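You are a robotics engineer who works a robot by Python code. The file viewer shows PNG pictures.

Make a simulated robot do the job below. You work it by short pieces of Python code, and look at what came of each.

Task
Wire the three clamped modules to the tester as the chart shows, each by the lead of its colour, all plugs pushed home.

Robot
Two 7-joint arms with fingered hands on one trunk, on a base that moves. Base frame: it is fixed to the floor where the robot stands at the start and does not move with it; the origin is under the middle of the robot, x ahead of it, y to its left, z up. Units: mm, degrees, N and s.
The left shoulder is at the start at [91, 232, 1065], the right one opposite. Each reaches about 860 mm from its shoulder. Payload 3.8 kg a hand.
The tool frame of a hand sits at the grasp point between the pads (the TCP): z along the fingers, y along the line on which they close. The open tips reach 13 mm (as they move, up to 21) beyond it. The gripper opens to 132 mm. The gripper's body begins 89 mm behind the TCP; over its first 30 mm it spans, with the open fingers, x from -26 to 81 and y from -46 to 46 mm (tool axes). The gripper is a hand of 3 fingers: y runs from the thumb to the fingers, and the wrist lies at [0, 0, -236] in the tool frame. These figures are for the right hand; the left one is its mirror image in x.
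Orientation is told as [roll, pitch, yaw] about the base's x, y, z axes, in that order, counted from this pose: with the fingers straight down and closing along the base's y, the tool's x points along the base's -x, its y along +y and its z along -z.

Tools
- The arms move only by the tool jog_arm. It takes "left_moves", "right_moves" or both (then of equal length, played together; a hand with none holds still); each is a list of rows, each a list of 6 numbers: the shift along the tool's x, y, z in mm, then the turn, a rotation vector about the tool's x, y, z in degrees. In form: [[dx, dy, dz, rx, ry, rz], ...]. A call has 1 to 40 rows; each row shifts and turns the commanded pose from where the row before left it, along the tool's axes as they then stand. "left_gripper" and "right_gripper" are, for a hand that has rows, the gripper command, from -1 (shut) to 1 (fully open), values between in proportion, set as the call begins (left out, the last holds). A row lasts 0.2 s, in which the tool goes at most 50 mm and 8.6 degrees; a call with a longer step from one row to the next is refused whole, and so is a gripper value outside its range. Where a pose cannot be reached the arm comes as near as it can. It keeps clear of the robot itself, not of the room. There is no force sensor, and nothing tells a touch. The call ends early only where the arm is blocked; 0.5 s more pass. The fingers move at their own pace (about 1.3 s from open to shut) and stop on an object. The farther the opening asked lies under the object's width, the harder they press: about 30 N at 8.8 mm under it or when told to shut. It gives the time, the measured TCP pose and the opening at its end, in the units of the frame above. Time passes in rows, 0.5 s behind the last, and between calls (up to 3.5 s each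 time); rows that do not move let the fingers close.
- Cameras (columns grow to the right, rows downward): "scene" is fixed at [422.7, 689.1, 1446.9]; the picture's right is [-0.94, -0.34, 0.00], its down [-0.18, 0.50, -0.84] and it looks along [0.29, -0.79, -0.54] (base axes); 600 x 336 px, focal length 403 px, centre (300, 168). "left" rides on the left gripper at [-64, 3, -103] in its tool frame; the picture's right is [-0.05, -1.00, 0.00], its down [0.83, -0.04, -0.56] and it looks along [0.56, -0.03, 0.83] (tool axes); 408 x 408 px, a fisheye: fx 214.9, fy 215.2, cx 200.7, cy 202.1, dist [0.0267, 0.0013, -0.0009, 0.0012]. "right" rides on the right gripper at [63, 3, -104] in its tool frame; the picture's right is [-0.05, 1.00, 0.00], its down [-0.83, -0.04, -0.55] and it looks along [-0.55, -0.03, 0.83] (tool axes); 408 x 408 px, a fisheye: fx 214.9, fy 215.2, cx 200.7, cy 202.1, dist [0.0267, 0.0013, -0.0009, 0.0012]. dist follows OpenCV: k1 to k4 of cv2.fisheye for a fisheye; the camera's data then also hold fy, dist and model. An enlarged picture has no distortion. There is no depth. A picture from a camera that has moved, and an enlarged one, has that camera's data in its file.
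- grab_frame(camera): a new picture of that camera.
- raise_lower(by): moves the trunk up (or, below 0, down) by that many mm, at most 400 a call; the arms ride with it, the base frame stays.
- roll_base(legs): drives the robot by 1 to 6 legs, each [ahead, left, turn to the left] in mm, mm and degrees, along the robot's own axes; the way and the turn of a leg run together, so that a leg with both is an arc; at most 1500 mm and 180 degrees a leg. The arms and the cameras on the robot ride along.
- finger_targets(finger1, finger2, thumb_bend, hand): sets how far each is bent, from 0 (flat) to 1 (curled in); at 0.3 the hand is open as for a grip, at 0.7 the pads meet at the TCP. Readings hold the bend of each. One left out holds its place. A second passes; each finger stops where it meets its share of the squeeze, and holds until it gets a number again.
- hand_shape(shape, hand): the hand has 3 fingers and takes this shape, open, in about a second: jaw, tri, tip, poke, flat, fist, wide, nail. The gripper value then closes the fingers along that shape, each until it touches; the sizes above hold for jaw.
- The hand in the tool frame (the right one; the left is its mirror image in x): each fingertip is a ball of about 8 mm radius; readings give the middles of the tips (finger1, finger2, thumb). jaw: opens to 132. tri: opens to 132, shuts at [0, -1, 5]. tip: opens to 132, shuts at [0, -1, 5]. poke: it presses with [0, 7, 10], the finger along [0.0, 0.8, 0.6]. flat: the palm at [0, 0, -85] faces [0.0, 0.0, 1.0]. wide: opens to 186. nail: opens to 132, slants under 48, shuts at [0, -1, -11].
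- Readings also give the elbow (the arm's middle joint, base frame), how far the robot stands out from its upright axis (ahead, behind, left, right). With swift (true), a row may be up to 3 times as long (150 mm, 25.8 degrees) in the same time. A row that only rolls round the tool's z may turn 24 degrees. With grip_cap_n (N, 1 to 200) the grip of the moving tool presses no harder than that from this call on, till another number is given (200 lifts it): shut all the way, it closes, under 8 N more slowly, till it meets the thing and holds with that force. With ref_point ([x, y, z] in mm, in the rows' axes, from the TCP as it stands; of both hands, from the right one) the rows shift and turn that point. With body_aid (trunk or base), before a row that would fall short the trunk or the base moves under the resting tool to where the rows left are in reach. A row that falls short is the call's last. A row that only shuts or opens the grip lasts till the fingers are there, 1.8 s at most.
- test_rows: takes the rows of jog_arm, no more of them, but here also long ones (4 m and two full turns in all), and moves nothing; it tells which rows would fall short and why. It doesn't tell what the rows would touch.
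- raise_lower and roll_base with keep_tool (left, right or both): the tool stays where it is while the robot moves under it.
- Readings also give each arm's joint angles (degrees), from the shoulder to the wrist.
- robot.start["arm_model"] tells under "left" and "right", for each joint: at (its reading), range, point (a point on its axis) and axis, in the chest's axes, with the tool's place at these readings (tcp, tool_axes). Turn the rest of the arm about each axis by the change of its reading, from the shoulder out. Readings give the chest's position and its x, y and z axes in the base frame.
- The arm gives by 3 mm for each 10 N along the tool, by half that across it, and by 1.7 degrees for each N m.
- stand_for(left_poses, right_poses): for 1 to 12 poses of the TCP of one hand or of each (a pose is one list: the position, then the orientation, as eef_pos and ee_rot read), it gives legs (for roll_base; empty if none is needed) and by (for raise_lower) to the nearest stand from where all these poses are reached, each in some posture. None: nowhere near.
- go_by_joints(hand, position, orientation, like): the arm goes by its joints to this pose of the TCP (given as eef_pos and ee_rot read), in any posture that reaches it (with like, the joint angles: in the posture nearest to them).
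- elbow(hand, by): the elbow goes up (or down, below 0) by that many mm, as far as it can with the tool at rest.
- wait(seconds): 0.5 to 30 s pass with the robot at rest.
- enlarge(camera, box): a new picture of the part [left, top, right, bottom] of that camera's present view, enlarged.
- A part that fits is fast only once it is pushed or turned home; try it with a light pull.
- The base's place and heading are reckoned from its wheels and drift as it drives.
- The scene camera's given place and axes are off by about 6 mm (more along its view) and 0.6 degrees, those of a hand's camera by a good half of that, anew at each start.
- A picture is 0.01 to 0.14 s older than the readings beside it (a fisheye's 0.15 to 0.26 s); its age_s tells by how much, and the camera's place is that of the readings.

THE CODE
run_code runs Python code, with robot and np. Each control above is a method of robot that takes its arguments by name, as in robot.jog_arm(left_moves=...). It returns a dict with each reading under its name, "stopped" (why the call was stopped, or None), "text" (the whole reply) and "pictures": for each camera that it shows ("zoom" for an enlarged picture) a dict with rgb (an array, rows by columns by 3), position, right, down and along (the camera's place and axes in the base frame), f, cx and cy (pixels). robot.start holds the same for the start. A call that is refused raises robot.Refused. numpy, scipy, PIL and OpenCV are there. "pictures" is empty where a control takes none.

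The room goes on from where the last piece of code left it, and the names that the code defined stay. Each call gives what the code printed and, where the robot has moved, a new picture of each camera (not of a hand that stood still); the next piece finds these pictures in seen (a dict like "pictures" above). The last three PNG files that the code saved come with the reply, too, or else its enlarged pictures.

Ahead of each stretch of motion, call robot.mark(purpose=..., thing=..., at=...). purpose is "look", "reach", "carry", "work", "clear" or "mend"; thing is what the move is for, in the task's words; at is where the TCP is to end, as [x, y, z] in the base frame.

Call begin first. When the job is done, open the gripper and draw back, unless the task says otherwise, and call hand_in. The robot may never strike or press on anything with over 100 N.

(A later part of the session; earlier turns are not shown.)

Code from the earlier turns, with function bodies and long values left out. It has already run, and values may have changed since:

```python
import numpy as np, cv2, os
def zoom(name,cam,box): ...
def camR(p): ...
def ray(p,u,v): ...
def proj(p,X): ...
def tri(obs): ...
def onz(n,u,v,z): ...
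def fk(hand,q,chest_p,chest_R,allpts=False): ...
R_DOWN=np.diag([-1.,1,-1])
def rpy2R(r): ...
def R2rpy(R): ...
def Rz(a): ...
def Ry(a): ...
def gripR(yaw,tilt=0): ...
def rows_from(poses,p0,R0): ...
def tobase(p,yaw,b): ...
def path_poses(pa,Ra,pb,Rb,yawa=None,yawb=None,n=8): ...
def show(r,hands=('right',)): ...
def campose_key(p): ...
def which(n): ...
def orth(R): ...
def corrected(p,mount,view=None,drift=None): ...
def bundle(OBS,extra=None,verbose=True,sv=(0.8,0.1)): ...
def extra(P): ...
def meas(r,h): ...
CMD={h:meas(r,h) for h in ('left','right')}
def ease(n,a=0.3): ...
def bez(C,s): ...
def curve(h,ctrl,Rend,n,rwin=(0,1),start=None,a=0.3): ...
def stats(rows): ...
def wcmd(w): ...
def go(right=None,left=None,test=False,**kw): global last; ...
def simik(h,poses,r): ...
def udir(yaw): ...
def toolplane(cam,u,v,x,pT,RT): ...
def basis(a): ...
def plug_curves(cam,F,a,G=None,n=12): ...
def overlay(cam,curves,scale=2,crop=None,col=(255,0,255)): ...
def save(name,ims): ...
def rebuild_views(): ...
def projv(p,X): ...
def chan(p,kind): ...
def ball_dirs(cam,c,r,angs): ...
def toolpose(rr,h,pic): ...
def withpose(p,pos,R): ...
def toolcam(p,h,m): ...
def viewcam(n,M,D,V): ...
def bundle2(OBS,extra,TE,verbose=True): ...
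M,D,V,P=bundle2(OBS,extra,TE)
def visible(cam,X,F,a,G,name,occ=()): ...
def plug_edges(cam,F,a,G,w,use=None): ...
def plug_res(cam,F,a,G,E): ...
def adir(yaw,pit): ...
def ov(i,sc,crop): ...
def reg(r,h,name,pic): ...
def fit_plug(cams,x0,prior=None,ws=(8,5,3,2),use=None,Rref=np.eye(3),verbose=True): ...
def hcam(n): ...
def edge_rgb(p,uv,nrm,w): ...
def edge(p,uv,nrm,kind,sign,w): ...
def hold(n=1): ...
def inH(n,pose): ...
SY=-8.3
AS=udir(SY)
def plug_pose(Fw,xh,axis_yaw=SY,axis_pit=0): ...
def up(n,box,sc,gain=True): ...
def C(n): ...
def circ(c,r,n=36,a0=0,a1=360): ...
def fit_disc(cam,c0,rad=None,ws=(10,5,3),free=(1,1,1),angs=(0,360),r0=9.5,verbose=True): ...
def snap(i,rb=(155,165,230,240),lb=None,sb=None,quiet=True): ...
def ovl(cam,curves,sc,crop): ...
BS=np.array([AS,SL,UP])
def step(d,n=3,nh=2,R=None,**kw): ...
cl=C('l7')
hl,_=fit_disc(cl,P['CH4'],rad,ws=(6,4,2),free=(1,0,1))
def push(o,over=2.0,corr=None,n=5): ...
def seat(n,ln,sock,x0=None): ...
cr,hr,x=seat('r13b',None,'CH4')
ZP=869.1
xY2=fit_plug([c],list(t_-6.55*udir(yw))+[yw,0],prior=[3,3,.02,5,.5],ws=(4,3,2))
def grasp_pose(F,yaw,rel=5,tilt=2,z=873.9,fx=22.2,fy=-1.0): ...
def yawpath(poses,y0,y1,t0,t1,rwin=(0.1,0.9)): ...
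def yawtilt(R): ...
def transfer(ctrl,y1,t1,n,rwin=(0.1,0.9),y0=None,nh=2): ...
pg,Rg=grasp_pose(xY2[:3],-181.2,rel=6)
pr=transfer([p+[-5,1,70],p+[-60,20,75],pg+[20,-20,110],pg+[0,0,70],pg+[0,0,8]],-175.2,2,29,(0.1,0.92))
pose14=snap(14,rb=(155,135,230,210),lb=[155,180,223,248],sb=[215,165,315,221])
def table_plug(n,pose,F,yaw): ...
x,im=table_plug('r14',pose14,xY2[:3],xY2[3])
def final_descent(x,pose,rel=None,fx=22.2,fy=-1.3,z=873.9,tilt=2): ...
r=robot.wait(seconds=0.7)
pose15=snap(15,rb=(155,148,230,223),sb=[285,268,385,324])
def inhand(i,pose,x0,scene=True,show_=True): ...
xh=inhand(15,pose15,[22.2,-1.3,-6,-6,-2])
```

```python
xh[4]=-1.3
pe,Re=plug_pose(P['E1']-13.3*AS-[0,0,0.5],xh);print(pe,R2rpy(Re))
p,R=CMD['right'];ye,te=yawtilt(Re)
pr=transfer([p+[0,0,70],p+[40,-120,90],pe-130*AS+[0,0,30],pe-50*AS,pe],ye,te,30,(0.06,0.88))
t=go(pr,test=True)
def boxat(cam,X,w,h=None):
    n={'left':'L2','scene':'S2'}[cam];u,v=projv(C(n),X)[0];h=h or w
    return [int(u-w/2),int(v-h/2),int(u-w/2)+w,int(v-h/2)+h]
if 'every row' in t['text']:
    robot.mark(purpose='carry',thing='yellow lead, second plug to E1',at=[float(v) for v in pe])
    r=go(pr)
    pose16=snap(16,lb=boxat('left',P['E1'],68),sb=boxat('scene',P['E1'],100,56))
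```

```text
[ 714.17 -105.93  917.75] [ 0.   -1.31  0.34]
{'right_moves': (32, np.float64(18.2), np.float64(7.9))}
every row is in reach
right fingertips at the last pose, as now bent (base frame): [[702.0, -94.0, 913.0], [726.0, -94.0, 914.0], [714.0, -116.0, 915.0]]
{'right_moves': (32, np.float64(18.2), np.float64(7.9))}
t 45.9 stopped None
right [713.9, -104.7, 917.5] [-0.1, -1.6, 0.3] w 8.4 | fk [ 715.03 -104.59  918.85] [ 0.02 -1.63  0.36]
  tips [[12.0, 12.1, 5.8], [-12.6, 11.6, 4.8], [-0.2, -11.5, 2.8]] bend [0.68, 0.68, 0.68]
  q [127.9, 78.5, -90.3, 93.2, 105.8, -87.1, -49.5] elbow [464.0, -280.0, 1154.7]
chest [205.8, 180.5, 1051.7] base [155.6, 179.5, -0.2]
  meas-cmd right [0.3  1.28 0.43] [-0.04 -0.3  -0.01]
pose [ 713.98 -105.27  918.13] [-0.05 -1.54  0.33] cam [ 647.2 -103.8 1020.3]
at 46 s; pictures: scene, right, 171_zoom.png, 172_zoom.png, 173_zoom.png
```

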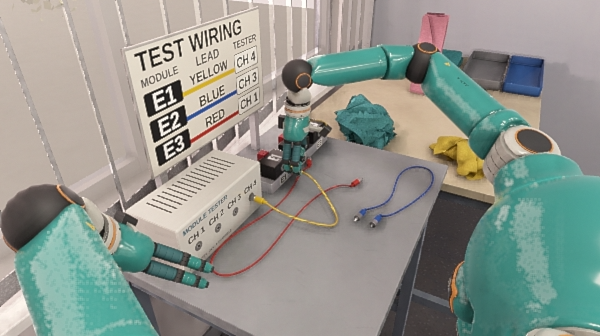

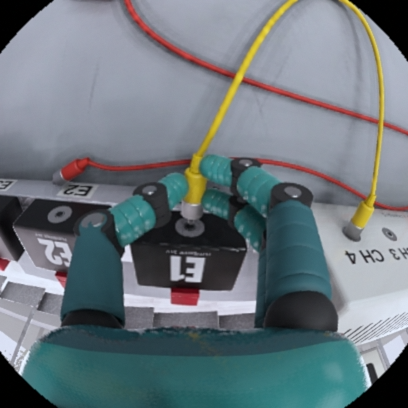

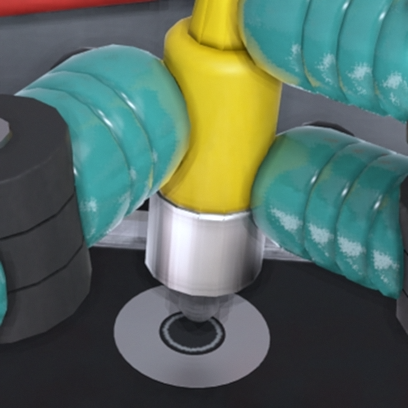

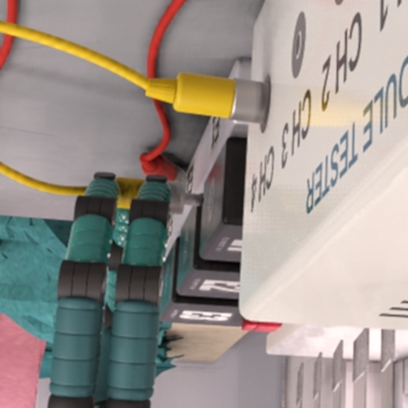

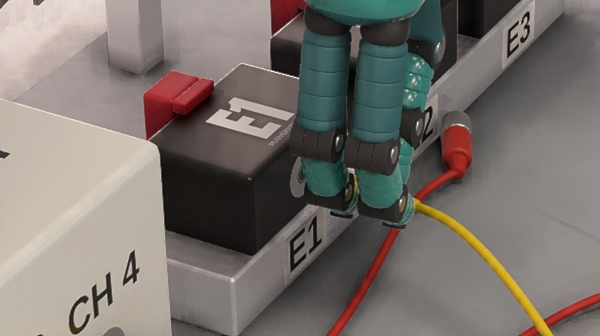

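```python
def prep(i,sock,pose,xh,lsc=10):
    global cr,cl,hr,hl,LCROP
    cr=C(f'r{i}');cl=C(f'l{i}')
    hr,rad=fit_disc(cr,P[sock],10.65,ws=(20,10,5,3),free=(1,1,1))
    print('disc in right picture',projv(cr,hr))
    x=fit_plug([hcam(f'r{i}')],xh,ws=(8,5,3,2),prior=[1,2,.1,4,1]);Q=pose[1]@R_DOWN;Fw=pose[0]+Q@x[:3];aw=Q@adir(*x[3:])
    print('one-view offset of pin centre',BS@(Fw+6.55*aw-hr),'axis yaw err',np.degrees(np.arctan2(aw[1],aw[0]))-SY,'pitch',np.degrees(np.arcsin(aw[2])))
    u,v=projv(cl,P[sock])[0];LCROP=(int(u)-50,int(v)-35,int(u)+25,int(v)+45);print('left crop',LCROP,'socket',projv(cl,P[sock]),'pin',projv(cl,Fw+6.55*aw))
    a=ovl(cr,[circ(hr,10.65),circ(hr,3.2)]+list(plug_curves(cr,Fw,aw).values()),4,(105,200,295,400))
    b=ovl(cl,[circ(P[sock],10.65),np.array([P[sock]])]+[plug_curves(cl,Fw,aw)[k] for k in('tip','front')],lsc,LCROP)
    return [a,b],x,Fw,aw
ims,x,Fw,aw=prep(16,'E1',pose16,xh)
save('o1.png',ims);save('o2.png',[up('r16',(105,200,295,400),4),up('l16',LCROP,10)])
```

```text
disc [ 0.22  0.16 -1.66 10.65] cost 12.0 n 47
disc in right picture [[192.42 332.32]]
fit [23.03 -2.67 -7.25 -8.96 -0.18] sd [0.13 0.05 0.11 0.13 0.43] cost 19.6 n 61 {'bodya': 1, 'bodyb': 5, 'boota': 3, 'joint': 11, 'sleevea': 9, 'sleeveb': 5, 'front': 17, 'pinb': 1, 'tip': 4}
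one-view offset of pin centre [-7.39  0.47  1.73] axis yaw err -0.34034424731180124 pitch 1.3489447672008978
left crop (160, 164, 235, 244) socket [[210.21 200.  ]] pin [[194.96 198.61]]
at 46 s; pictures: o1.png, o2.png
```

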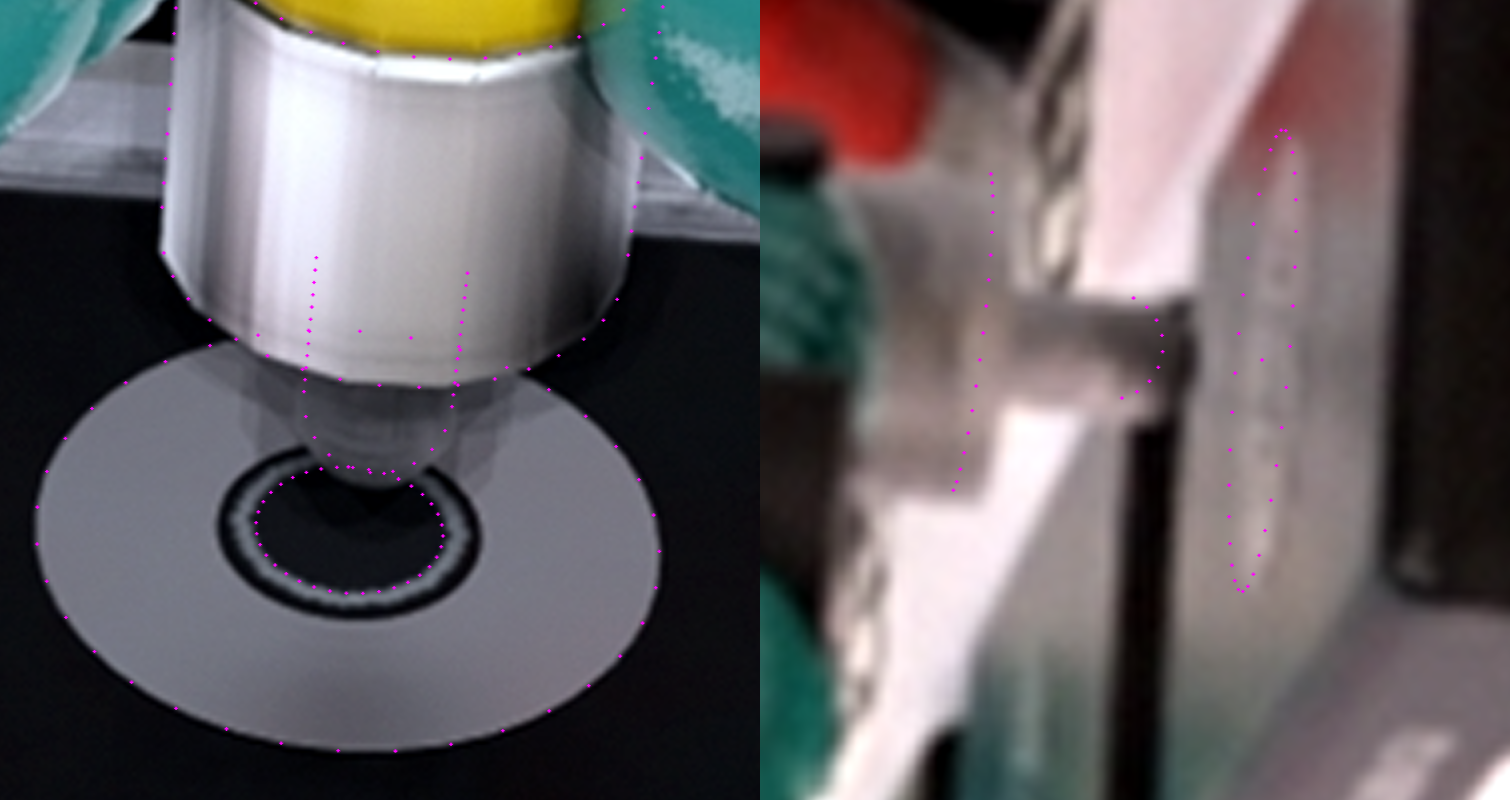

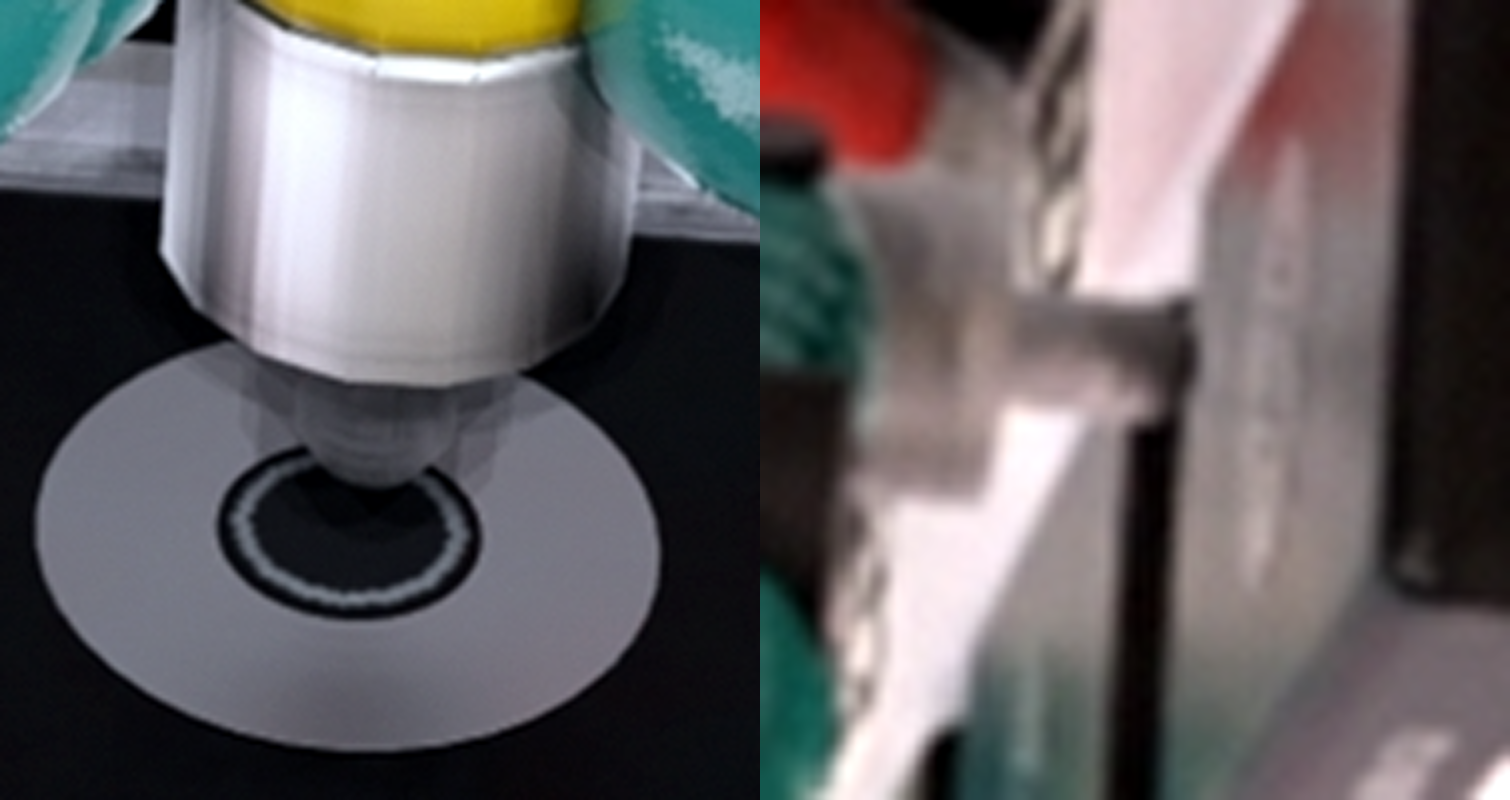

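```python
def offset(rp,rh,lp,lh,lsc=10,rcrop=(105,200),lx=760):
    R_=lambda q:(cr,rcrop[0]+q[0]/4,rcrop[1]+q[1]/4);L_=lambda q:(cl,LCROP[0]+(q[0]-lx)/lsc,LCROP[1]+q[1]/lsc)
    T_,e=tri([R_(rp),L_(lp)]);H_,e2=tri([R_(rh),L_(lh)]);o=BS@(T_-H_);print('offset',o,e,e2);return o
o=offset((375,410),(350,533),(1135,357),(1273,365))
THING='yellow lead, plug into E1'
if np.abs(o[1:]).max()<1.2:
    r=push(o,over=5.0,n=6)
    pose17=snap(17,lb=boxat('left',P['E1'],68))
    print('moved',BS@(pose17[0]-pose16[0]))
    save('o2.png',[up('r17',(100,0,310,400),2),up('l17',LCROP,10)])
```

```text
offset [-6.26  0.44  0.44] [0.4, 0.4] [0.7, 0.7]
{'right_moves': (8, np.float64(3.0), np.float64(0.0))}
t 47.6 stopped None
right [727.7, -107.5, 916.4] [0.0, -1.2, 0.4] w 8.2 | fk [ 727.71 -108.23  919.18] [ 0.05 -1.04  0.36]
  tips [[12.0, 12.1, 5.8], [-12.6, 11.6, 4.8], [-0.1, -9.8, 2.4]] bend [0.68, 0.68, 0.68]
  q [127.2, 76.3, -90.0, 88.4, 106.0, -88.0, -52.1] elbow [473.7, -271.3, 1152.7]
chest [204.1, 179.9, 1052.1] base [155.6, 179.5, -0.2]
  meas-cmd right [-4.03  1.07  0.48] [0.02 0.2  0.04]
pose [ 727.45 -108.19  917.82] [ 0.02 -1.07  0.38] cam [ 662.  -106.3 1020.7]
moved [13.75 -0.94 -0.31]
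at 48 s; pictures: scene, right, o2.png
```

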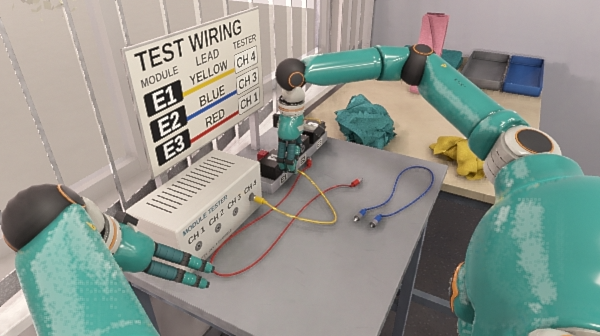

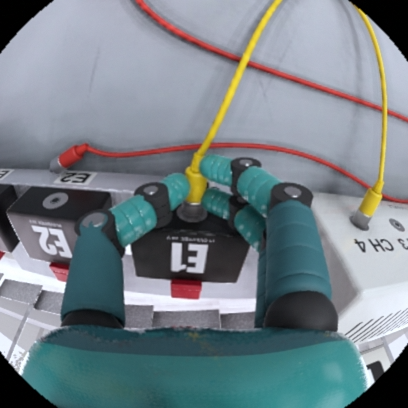

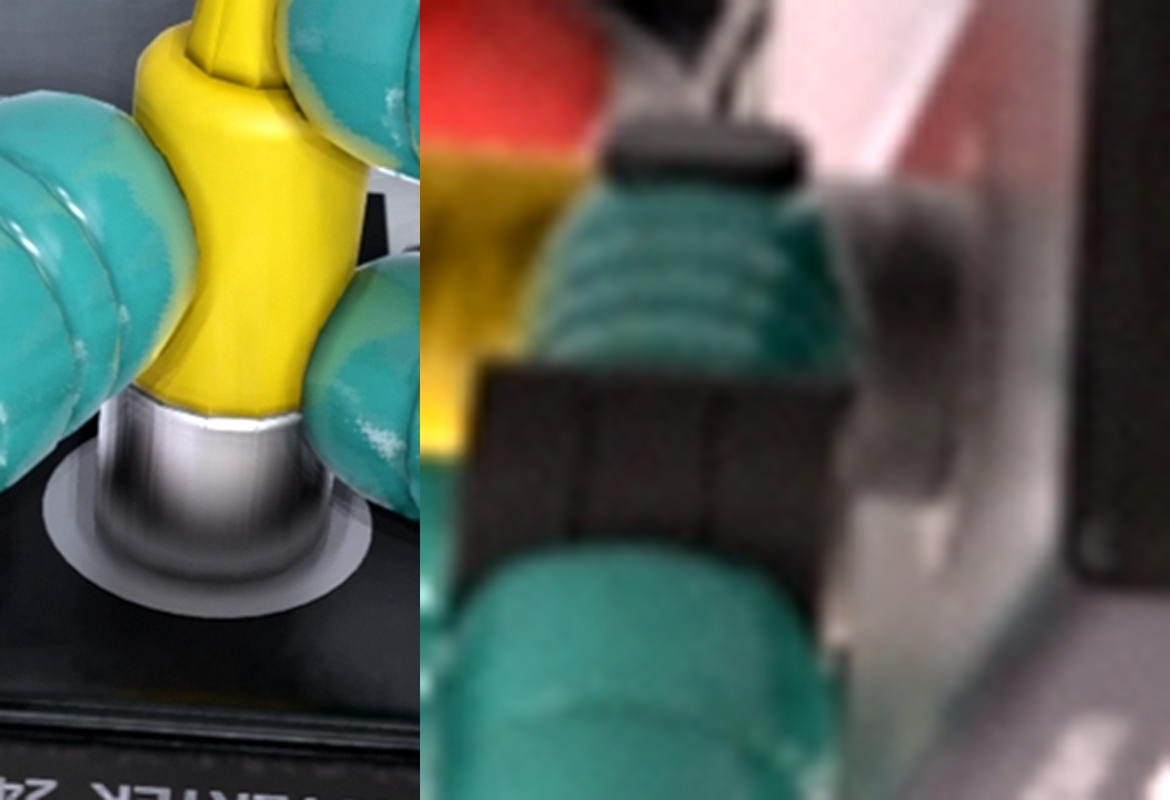

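```python
r=step([-5.0,0,0],2,2)
pose18=snap(18,lb=boxat('left',P['E1'],68))
print('moved',BS@(pose18[0]-pose16[0]))
save('o2.png',[up('r18',(100,0,310,400),2),up('l18',LCROP,10)])
```

```text
{'right_moves': (4, np.float64(2.5), np.float64(0.0))}
t 48.7 stopped None
right [727.2, -107.2, 916.3] [0.0, -1.5, 0.2] w 8.2 | fk [ 726.57 -108.04  917.5 ] [-0.02 -1.47  0.18]
  tips [[12.0, 12.1, 5.8], [-12.6, 11.6, 4.8], [-0.3, -11.6, 3.2]] bend [0.68, 0.68, 0.68]
  q [127.2, 76.8, -89.9, 89.5, 105.6, -87.6, -51.3] elbow [472.9, -270.2, 1150.7]
chest [204.8, 179.7, 1051.2] base [155.7, 179.4, -0.2]
  meas-cmd right [ 0.11  0.59 -0.4 ] [-0.01 -0.17 -0.15]
pose [ 726.17 -107.67  917.24] [-0.02 -1.45  0.22] cam [ 659.1 -105.  1020.3]
moved [12.41 -0.62 -0.89]
at 49 s; pictures: scene, o2.png
```

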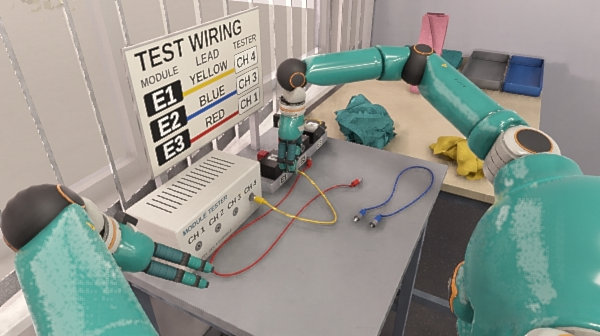

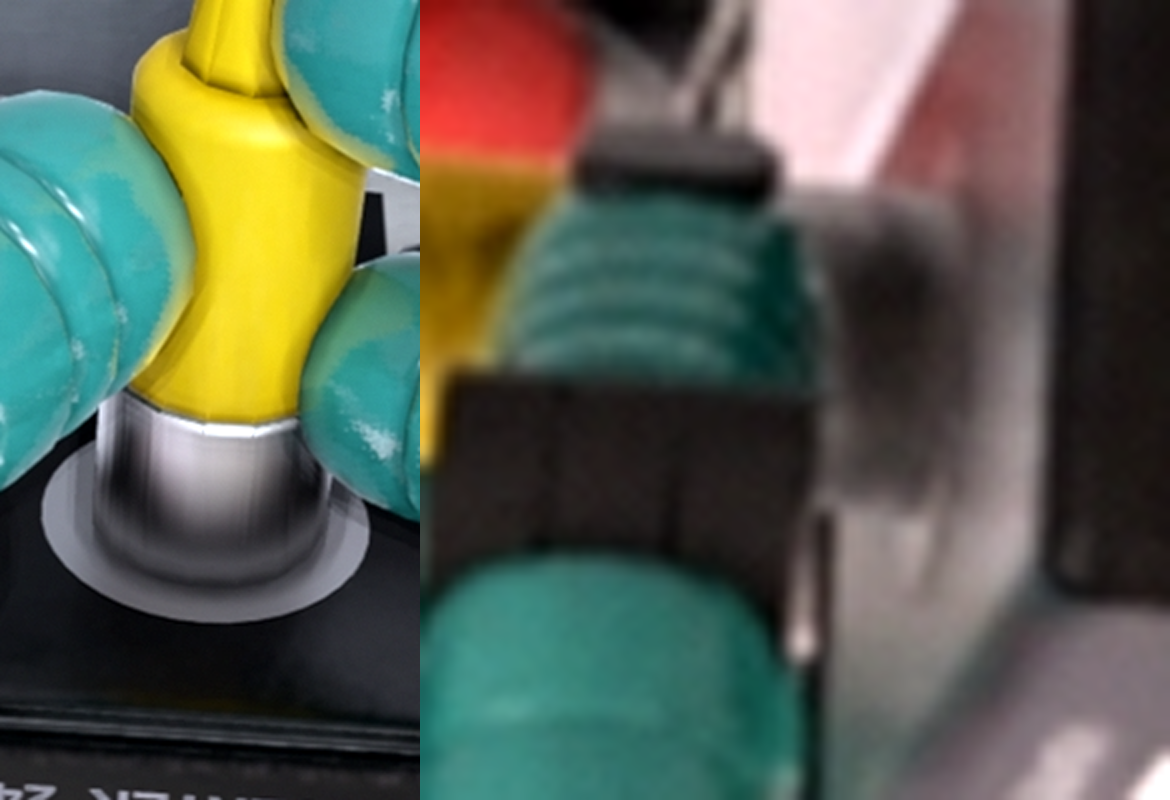

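```python
robot.mark(purpose='clear',thing='yellow lead, plug in E1',at=[float(v) for v in CMD['right'][0]])
r=go(hold(3),right_gripper=wcmd(25))
pose19=snap(19,rb=(160,138,240,228),lb=boxat('left',P['E1'],68),sb=[280,140,380,196])
cr,hr,x=seat('r19',None,'E1')
i1=overlay(cr,[circ(hr,10.65)]+list(plug_curves(cr,x[:3],adir(*x[3:])).values()),2,(90,20,290,408))
save('o1.png',[i1,up('l19',LCROP,10)])
zoom('r19_rb','right',[35,120,115,200])
save('o2.png',[up('r19_rb',(0,0,408,408),2,False),up('s19',(100,60,550,330),2,False)])
```

```text
{'right_moves': (3, np.float64(0.0), np.float64(0.0))}
t 50.1 stopped None
right [726.0, -105.9, 917.2] [0.0, -1.5, 0.3] w 26.8 | fk [ 726.52 -107.26  917.41] [ 0.02 -1.53  0.28]
  tips [[11.9, 19.9, 6.0], [-11.7, 20.7, 4.8], [0.5, -21.4, 4.3]] bend [0.63, 0.63, 0.62]
  q [127.2, 76.8, -89.9, 89.6, 105.6, -87.5, -51.3] elbow [472.9, -270.2, 1150.7]
chest [204.8, 179.9, 1051.2] base [155.6, 179.5, -0.2]
  meas-cmd right [-0.52  1.63 -0.  ] [ 0.01 -0.2  -0.05]
pose [ 726.08 -107.23  917.33] [ 0.03 -1.5   0.28] cam [ 660.  -105.9 1019.7]
disc [-0.83 -0.56 -2.29 10.65] cost 1.2 n 48
fit [ 749.42 -110.68  909.67   -9.03   -0.2 ] sd [0.21 0.05 0.25 0.1  0.47] cost 12.9 n 92 {'bodya': 12, 'bodyb': 12, 'boota': 10, 'bootb': 10, 'joint': 10, 'sleevea': 10, 'sleeveb': 12, 'front': 9, 'tip': 2}
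sleeve front - disc (along,left,up) [-0.38  0.16  0.38] yaw -0.726248468820847 pitch -0.20223259956209758
r19_rb (408, 408, 3) {'position': array([ 660. , -105.9, 1019.7]), 'right': array([0.05, 1.  , 0.  ]), 'down': array([ 0.82, -0.04,  0.58]), 'along': array([ 0.58, -0.02, -0.82]), 'f': 693.9, 'cx': 698.9, 'cy': 380.2, 'age_s': 0.228}
at 50 s; pictures: scene, right, o1.png, o2.png
```

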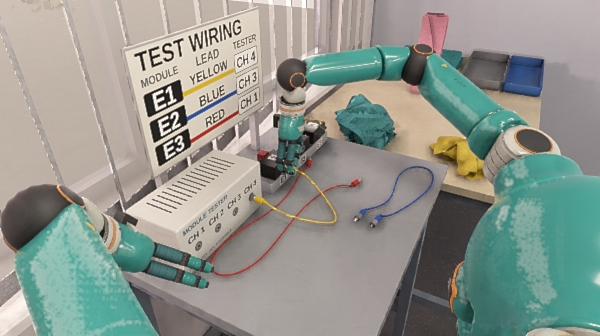

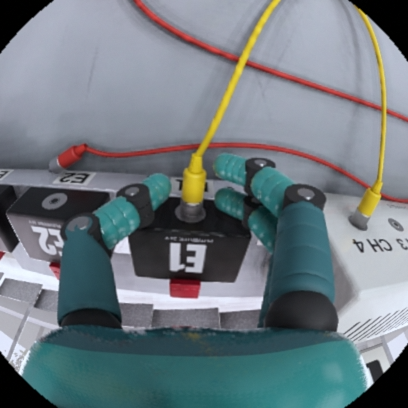

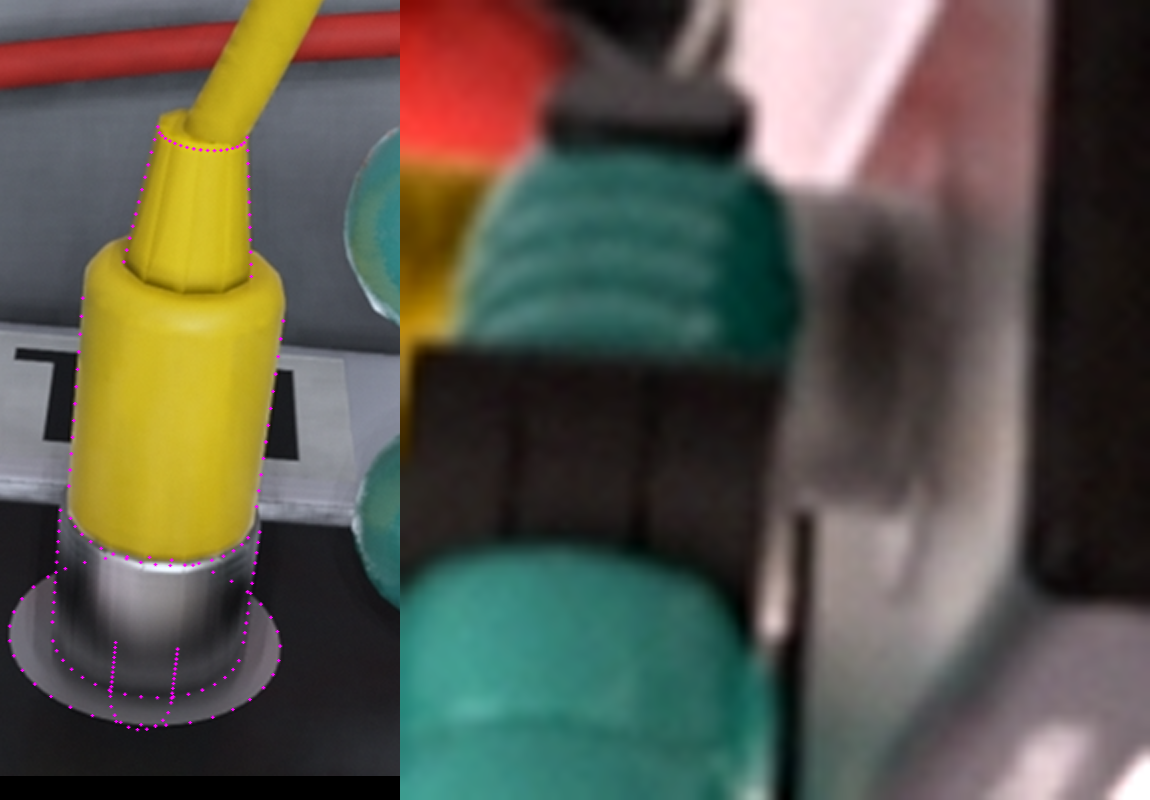

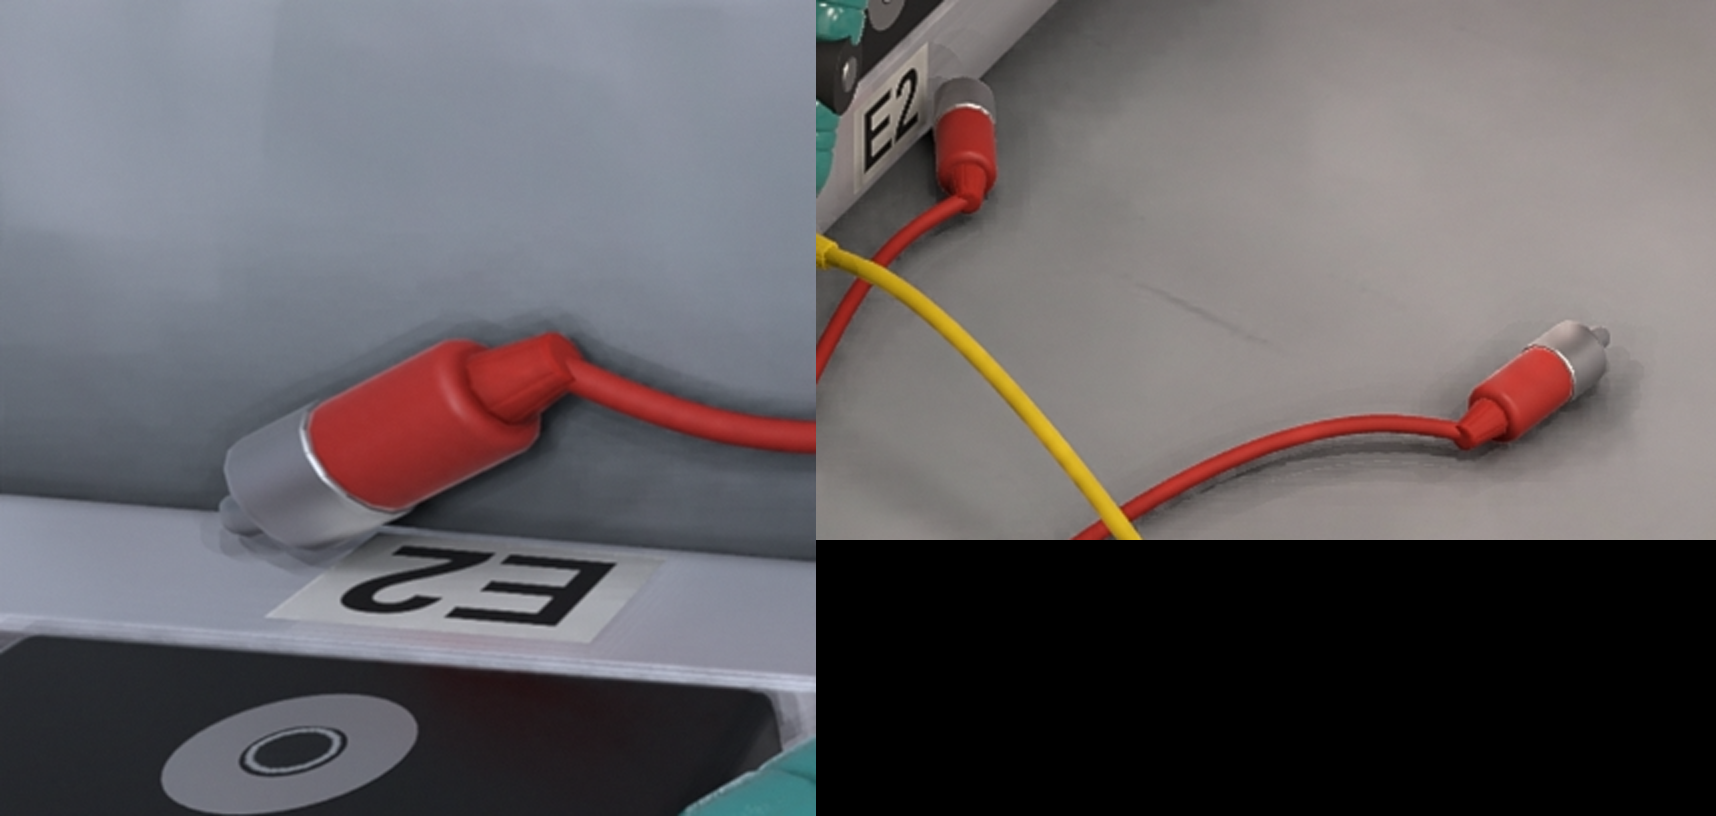

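```python
c=C('s19')
t_=onz(c,100+(1600-816)/2,60+336/2,ZP);b_=onz(c,100+(1468-816)/2,60+435/2,ZP);d=t_-b_;yw=np.degrees(np.arctan2(d[1],d[0]));print(t_,b_,np.linalg.norm(d),yw)
xRA=fit_plug([c],list(b_+42.2*udir(yw))+[yw,0],prior=[3,3,.02,5,.5],ws=(5,3,2))
pg,Rg=grasp_pose(xRA[:3],xRA[3],rel=6);print(pg)
p,R=CMD['right']
pr=transfer([p+[-4,0,60],p+[-50,-20,55],pg+[0,0,75],pg+[0,0,8]],xRA[3]+6,2,20,(0.15,0.92))
print(np.array([q for q,_ in pr])[:7]);t=go(pr,test=True)
if 'every row' in t['text']:
    robot.mark(purpose='reach',thing='red lead, first plug',at=[float(v) for v in pg])
    r=go(pr)
    pose20=snap(20,rb=(155,143,230,218),sb=[280,140,380,196])
    x,im=table_plug('r20',pose20,xRA[:3],xRA[3])
    save('o1.png',[im])
```

```text
[ 563.44 -191.59  869.1 ] [ 581.48 -144.92  869.1 ] 50.03005500739117 -111.13058623438089
fit [ 566.36 -183.58  869.1  -112.08    0.41] sd [0.13 0.21 0.02 0.49 0.51] cost 24.1 n 115 {'bodya': 12, 'bodyb': 12, 'boota': 12, 'bootb': 11, 'joint': 17, 'sleevea': 10, 'sleeveb': 11, 'front': 16, 'tip': 9}
[ 573.55 -162.26  873.9 ]
[[ 726.57 -108.23  919.93]
 [ 725.87 -108.37  925.5 ]
 [ 724.01 -108.92  933.62]
 [ 719.75 -110.39  943.34]
 [ 711.62 -113.37  952.46]
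 [ 699.85 -117.74  958.42]
 [ 686.32 -122.73  960.83]]
{'right_moves': (22, np.float64(14.8), np.float64(7.7))}
every row is in reach
right fingertips at the last pose, as now bent (base frame): [[596.0, -156.0, 876.0], [590.0, -179.0, 877.0], [552.0, -155.0, 878.0]]
{'right_moves': (22, np.float64(14.8), np.float64(7.7))}
t 54.6 stopped None
right [573.0, -161.8, 882.1] [0.3, -1.8, -106.0] w 26.8 | fk [ 572.8  -161.16  881.23] [   0.22   -1.78 -106.  ]
  tips [[11.9, 19.9, 6.0], [-11.8, 20.5, 4.5], [0.5, -21.4, 4.3]] bend [0.63, 0.63, 0.62]
  q [128.5, 102.5, -95.3, 124.1, 103.0, -84.3, 62.6] elbow [348.3, -349.0, 1148.3]
chest [205.0, 180.1, 1049.6] base [155.6, 179.5, -0.2]
  meas-cmd right [-0.65  0.78 -0.24] [ 0.13 -0.31  0.09]
pose [ 572.73 -161.62  882.16] [   0.25   -1.75 -106.02] cam [593.1 -99.  985.2]
fit [ 565.51 -181.99  869.09 -113.01    0.54] sd [0.05 0.08 0.02 0.09 0.41] cost 22.5 n 103 {'bodya': 12, 'bodyb': 12, 'boota': 12, 'bootb': 7, 'joint': 14, 'sleevea': 12, 'sleeveb': 12, 'front': 15, 'pina': 2}
in H [ 21.16  -1.38 -13.72] rel yaw -6.986345067420103
at 55 s; pictures: scene, right, o1.png
```

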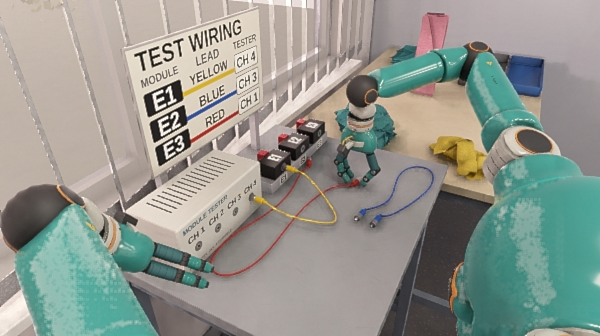

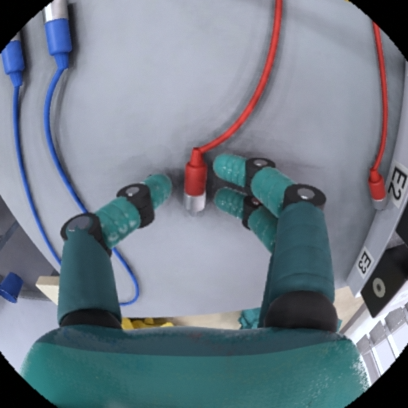

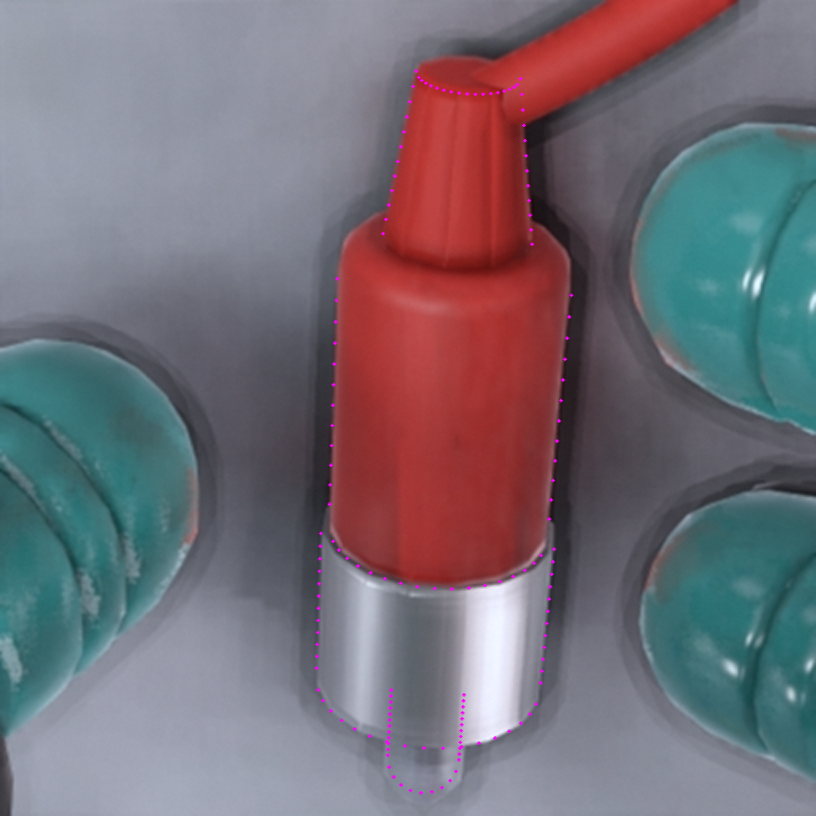

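```python
def final_descent(x,pose,rel=None,fx=22.0,fy=-1.6,z=873.7,tilt=2):
    y0,t0=yawtilt(pose[1]);yc,tc=yawtilt(CMD['right'][1])
    relnow=(y0-x[3]+180)%360-180;rel=relnow if rel is None else rel
    pg,Rg=grasp_pose(x[:3],x[3],rel,tilt,z,fx,fy);d=pg-pose[0];print('shift',d,'turn',rel-relnow)
    p,R=CMD['right'];Rn=gripR(yc+rel-relnow,tilt)
    pr=curve('right',[p+[d[0],d[1],d[2]*.4],p+d],Rn,3,rwin=(0,.7),a=0.45)
    go(pr)
    return go(hold(5),right_gripper=-1)
r=final_descent(x,pose20)
pose21=snap(21,rb=(155,150,230,225),sb=[305,155,405,211])
xh=inhand(21,pose21,[22.8,-2.3,-6.8,-8,-1.5],show_=False)
cams=[hcam('r21'),inH('s21',pose21)]
save('o1.png',[overlay(c,list(plug_curves(c,xh[:3],adir(*xh[3:])).values()),2) for c in cams])
```

```text
shift [ 0.46  0.6  -8.46] turn 0.0
{'right_moves': (3, np.float64(4.0), np.float64(0.0))}
t 55.4 stopped None
right [574.0, -161.0, 873.3] [0.4, -1.8, -106.0] w 27.0 | fk [ 573.83 -161.17  873.47] [   0.29   -1.79 -106.04]
  tips [[11.9, 19.9, 6.0], [-11.8, 20.5, 4.5], [0.5, -21.4, 4.3]] bend [0.63, 0.63, 0.62]
  q [127.5, 102.2, -95.7, 124.2, 102.1, -83.1, 62.8] elbow [348.9, -347.9, 1147.7]
chest [204.9, 180.1, 1049.7] base [155.6, 179.4, -0.2]
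  meas-cmd right [-0.1   0.57 -0.05] [ 0.1  -0.39  0.08]
{'right_moves': (5, np.float64(0.0), np.float64(0.0))}
t 56.9 stopped None
right [575.5, -160.9, 874.6] [0.3, -1.8, -106.0] w 10.2 | fk [ 574.14 -160.16  873.28] [   0.18   -1.78 -105.96]
  tips [[11.7, 9.8, 4.5], [-12.3, 11.2, 5.2], [-0.2, -14.6, 3.9]] bend [0.69, 0.69, 0.66]
  q [127.5, 102.0, -95.7, 124.1, 102.2, -83.1, 62.8] elbow [349.8, -348.3, 1147.6]
chest [204.9, 180.2, 1049.6] base [155.6, 179.5, -0.2]
  meas-cmd right [0.82 1.12 0.51] [ 0.13 -0.29  0.11]
pose [ 574.51 -160.99  873.79] [   0.22   -1.77 -105.98] cam [594.6 -99.  975.5]
fit [20.72 -3.05 -4.53 -4.02 -4.08] sd [0.12 0.05 0.18 0.15 0.36] cost 30.2 n 97 {'bodya': 4, 'bodyb': 1, 'joint': 5, 'sleevea': 12, 'sleeveb': 5, 'front': 15, 'tip': 3}
at 58 s; pictures: scene, right
```

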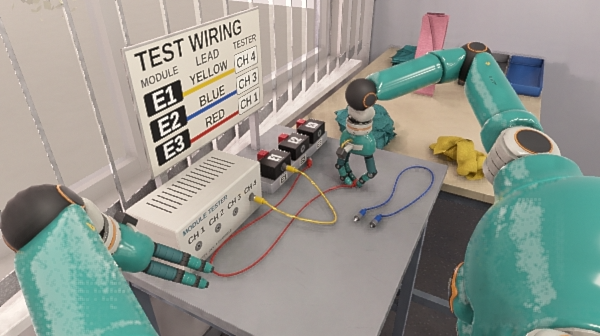

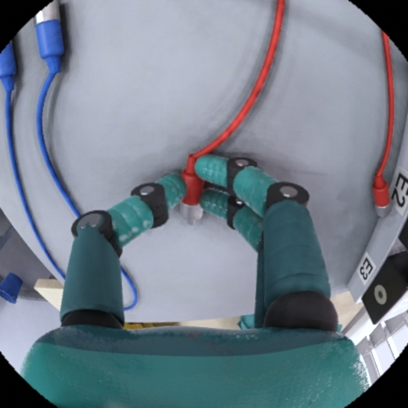

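View /workdir/runs/start0/o1.png

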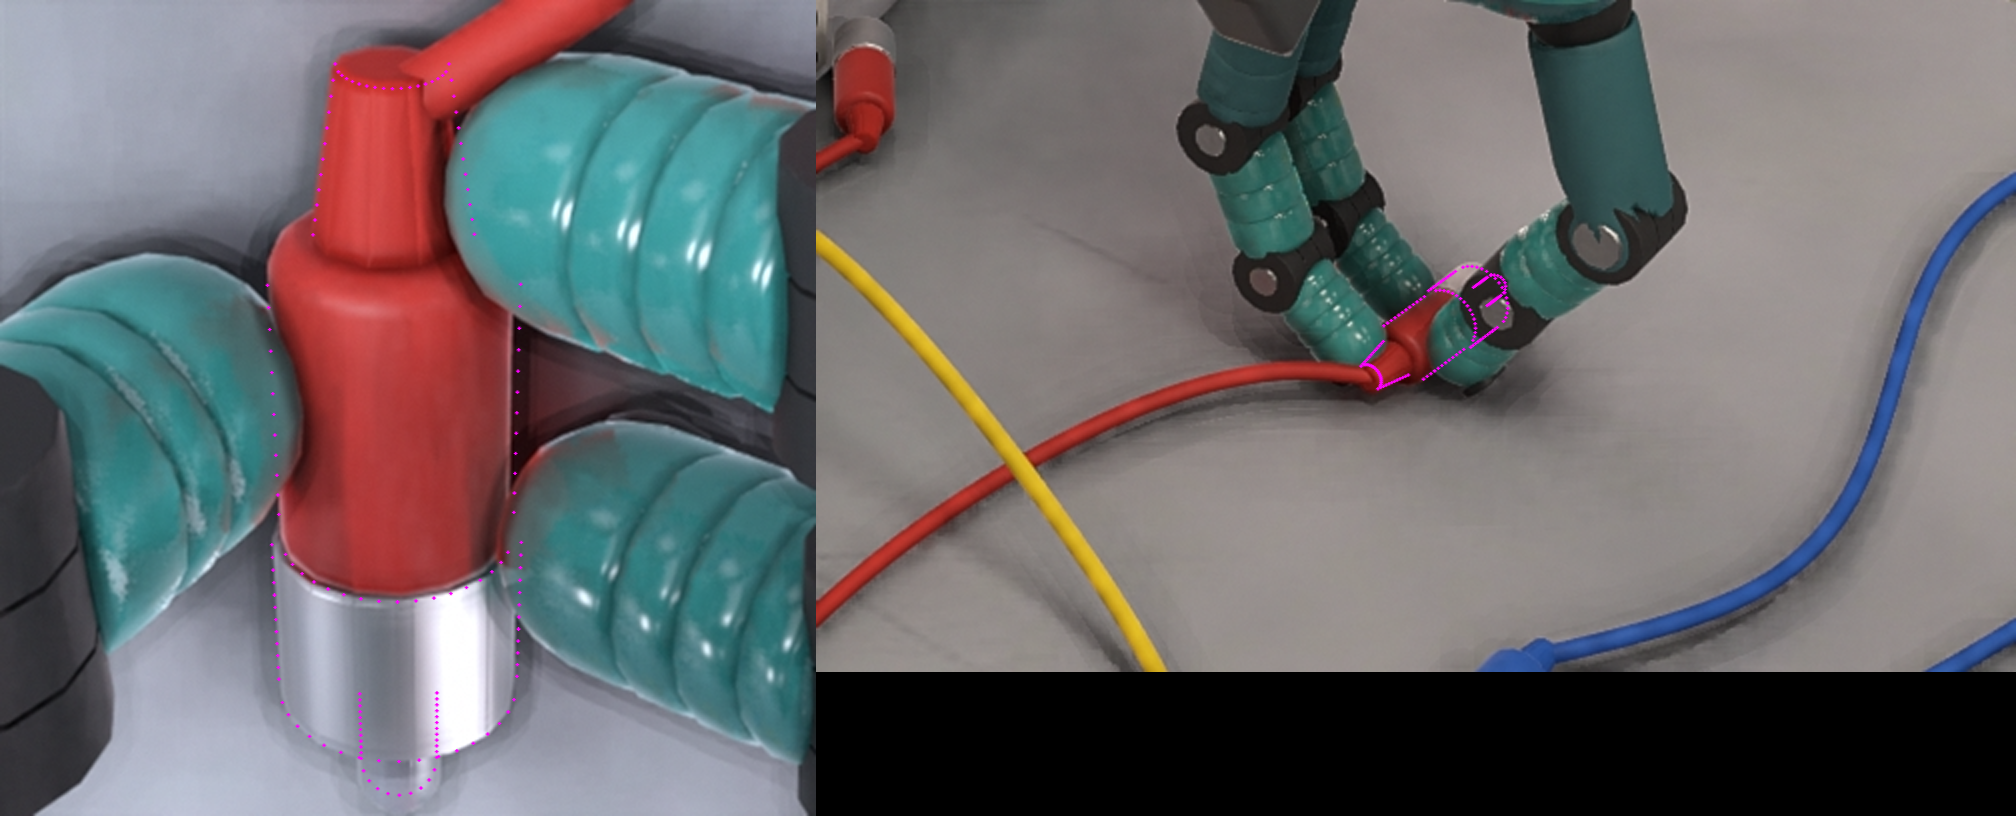

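```python
xh=np.array([21.5,-3.0,-5.6,-4.0,-2.7])
pe,Re=plug_pose(P['CH1']-13.6*AS-[0,0,0.3],xh);print(pe,R2rpy(Re))
p,R=CMD['right'];ye,te=yawtilt(Re)
pr=transfer([p+[0,0,110],p+[30,150,130],pe-150*AS+[0,-30,70],pe-70*AS,pe],ye,te,26,(0.08,0.85))
t=go(pr,test=True)
if 'every row' in t['text']:
    robot.mark(purpose='carry',thing='red lead, first plug to CH 1',at=[float(v) for v in pe])
    r=go(pr)
    pose22=snap(22,lb=boxat('left',P['CH1'],68))
    ims,x,Fw,aw=prep(22,'CH1',pose22,xh)
    save('a1.png',ims);save('a2.png',[up('r22',(105,200,295,400),4),up('l22',(110,130,260,270),6)])
```

```text
[762.92 217.84 915.65] [ 0.   -2.71 -4.3 ]
{'right_moves': (28, np.float64(26.4), np.float64(5.7))}
every row is in reach
right fingertips at the last pose, as now bent (base frame): [[752.0, 229.0, 911.0], [776.0, 229.0, 912.0], [762.0, 207.0, 913.0]]
{'right_moves': (28, np.float64(26.4), np.float64(5.7))}
t 67.2 stopped None
right [761.9, 218.9, 915.1] [0.2, -2.9, -4.7] w 9.4 | fk [764.14 218.29 915.53] [ 0.21 -2.88 -4.59]
  tips [[11.7, 9.8, 4.5], [-12.2, 9.7, 4.9], [0.5, -11.7, 1.9]] bend [0.69, 0.69, 0.67]
  q [132.4, 26.9, -85.1, 55.7, 103.9, -89.8, -28.8] elbow [561.4, -14.7, 1133.8]
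chest [207.3, 179.8, 1049.6] base [155.6, 179.5, -0.2]
  meas-cmd right [ 0.08  0.75 -0.33] [ 0.19 -0.2  -0.33]
pose [762.67 218.71 915.67] [ 0.18 -2.88 -4.61] cam [ 694.3  227.1 1017.1]
disc [ 0.26  0.23 -1.09 10.65] cost 7.2 n 36
disc in right picture [[197.45 335.77]]
fit [22.23 -2.36 -5.63 -4.68 -2.4 ] sd [0.11 0.05 0.1  0.17 0.42] cost 10.3 n 51 {'bodyb': 6, 'joint': 5, 'sleevea': 10, 'sleeveb': 3, 'front': 17, 'pina': 1, 'pinb': 1, 'tip': 3}
one-view offset of pin centre [-6.99  1.07  0.93] axis yaw err -0.9823790177962621 pitch 0.4595555430242416
left crop (153, 177, 228, 257) socket [[203.15 212.62]] pin [[175.5  205.16]]
at 67 s; pictures: scene, right, a1.png, a2.png
```

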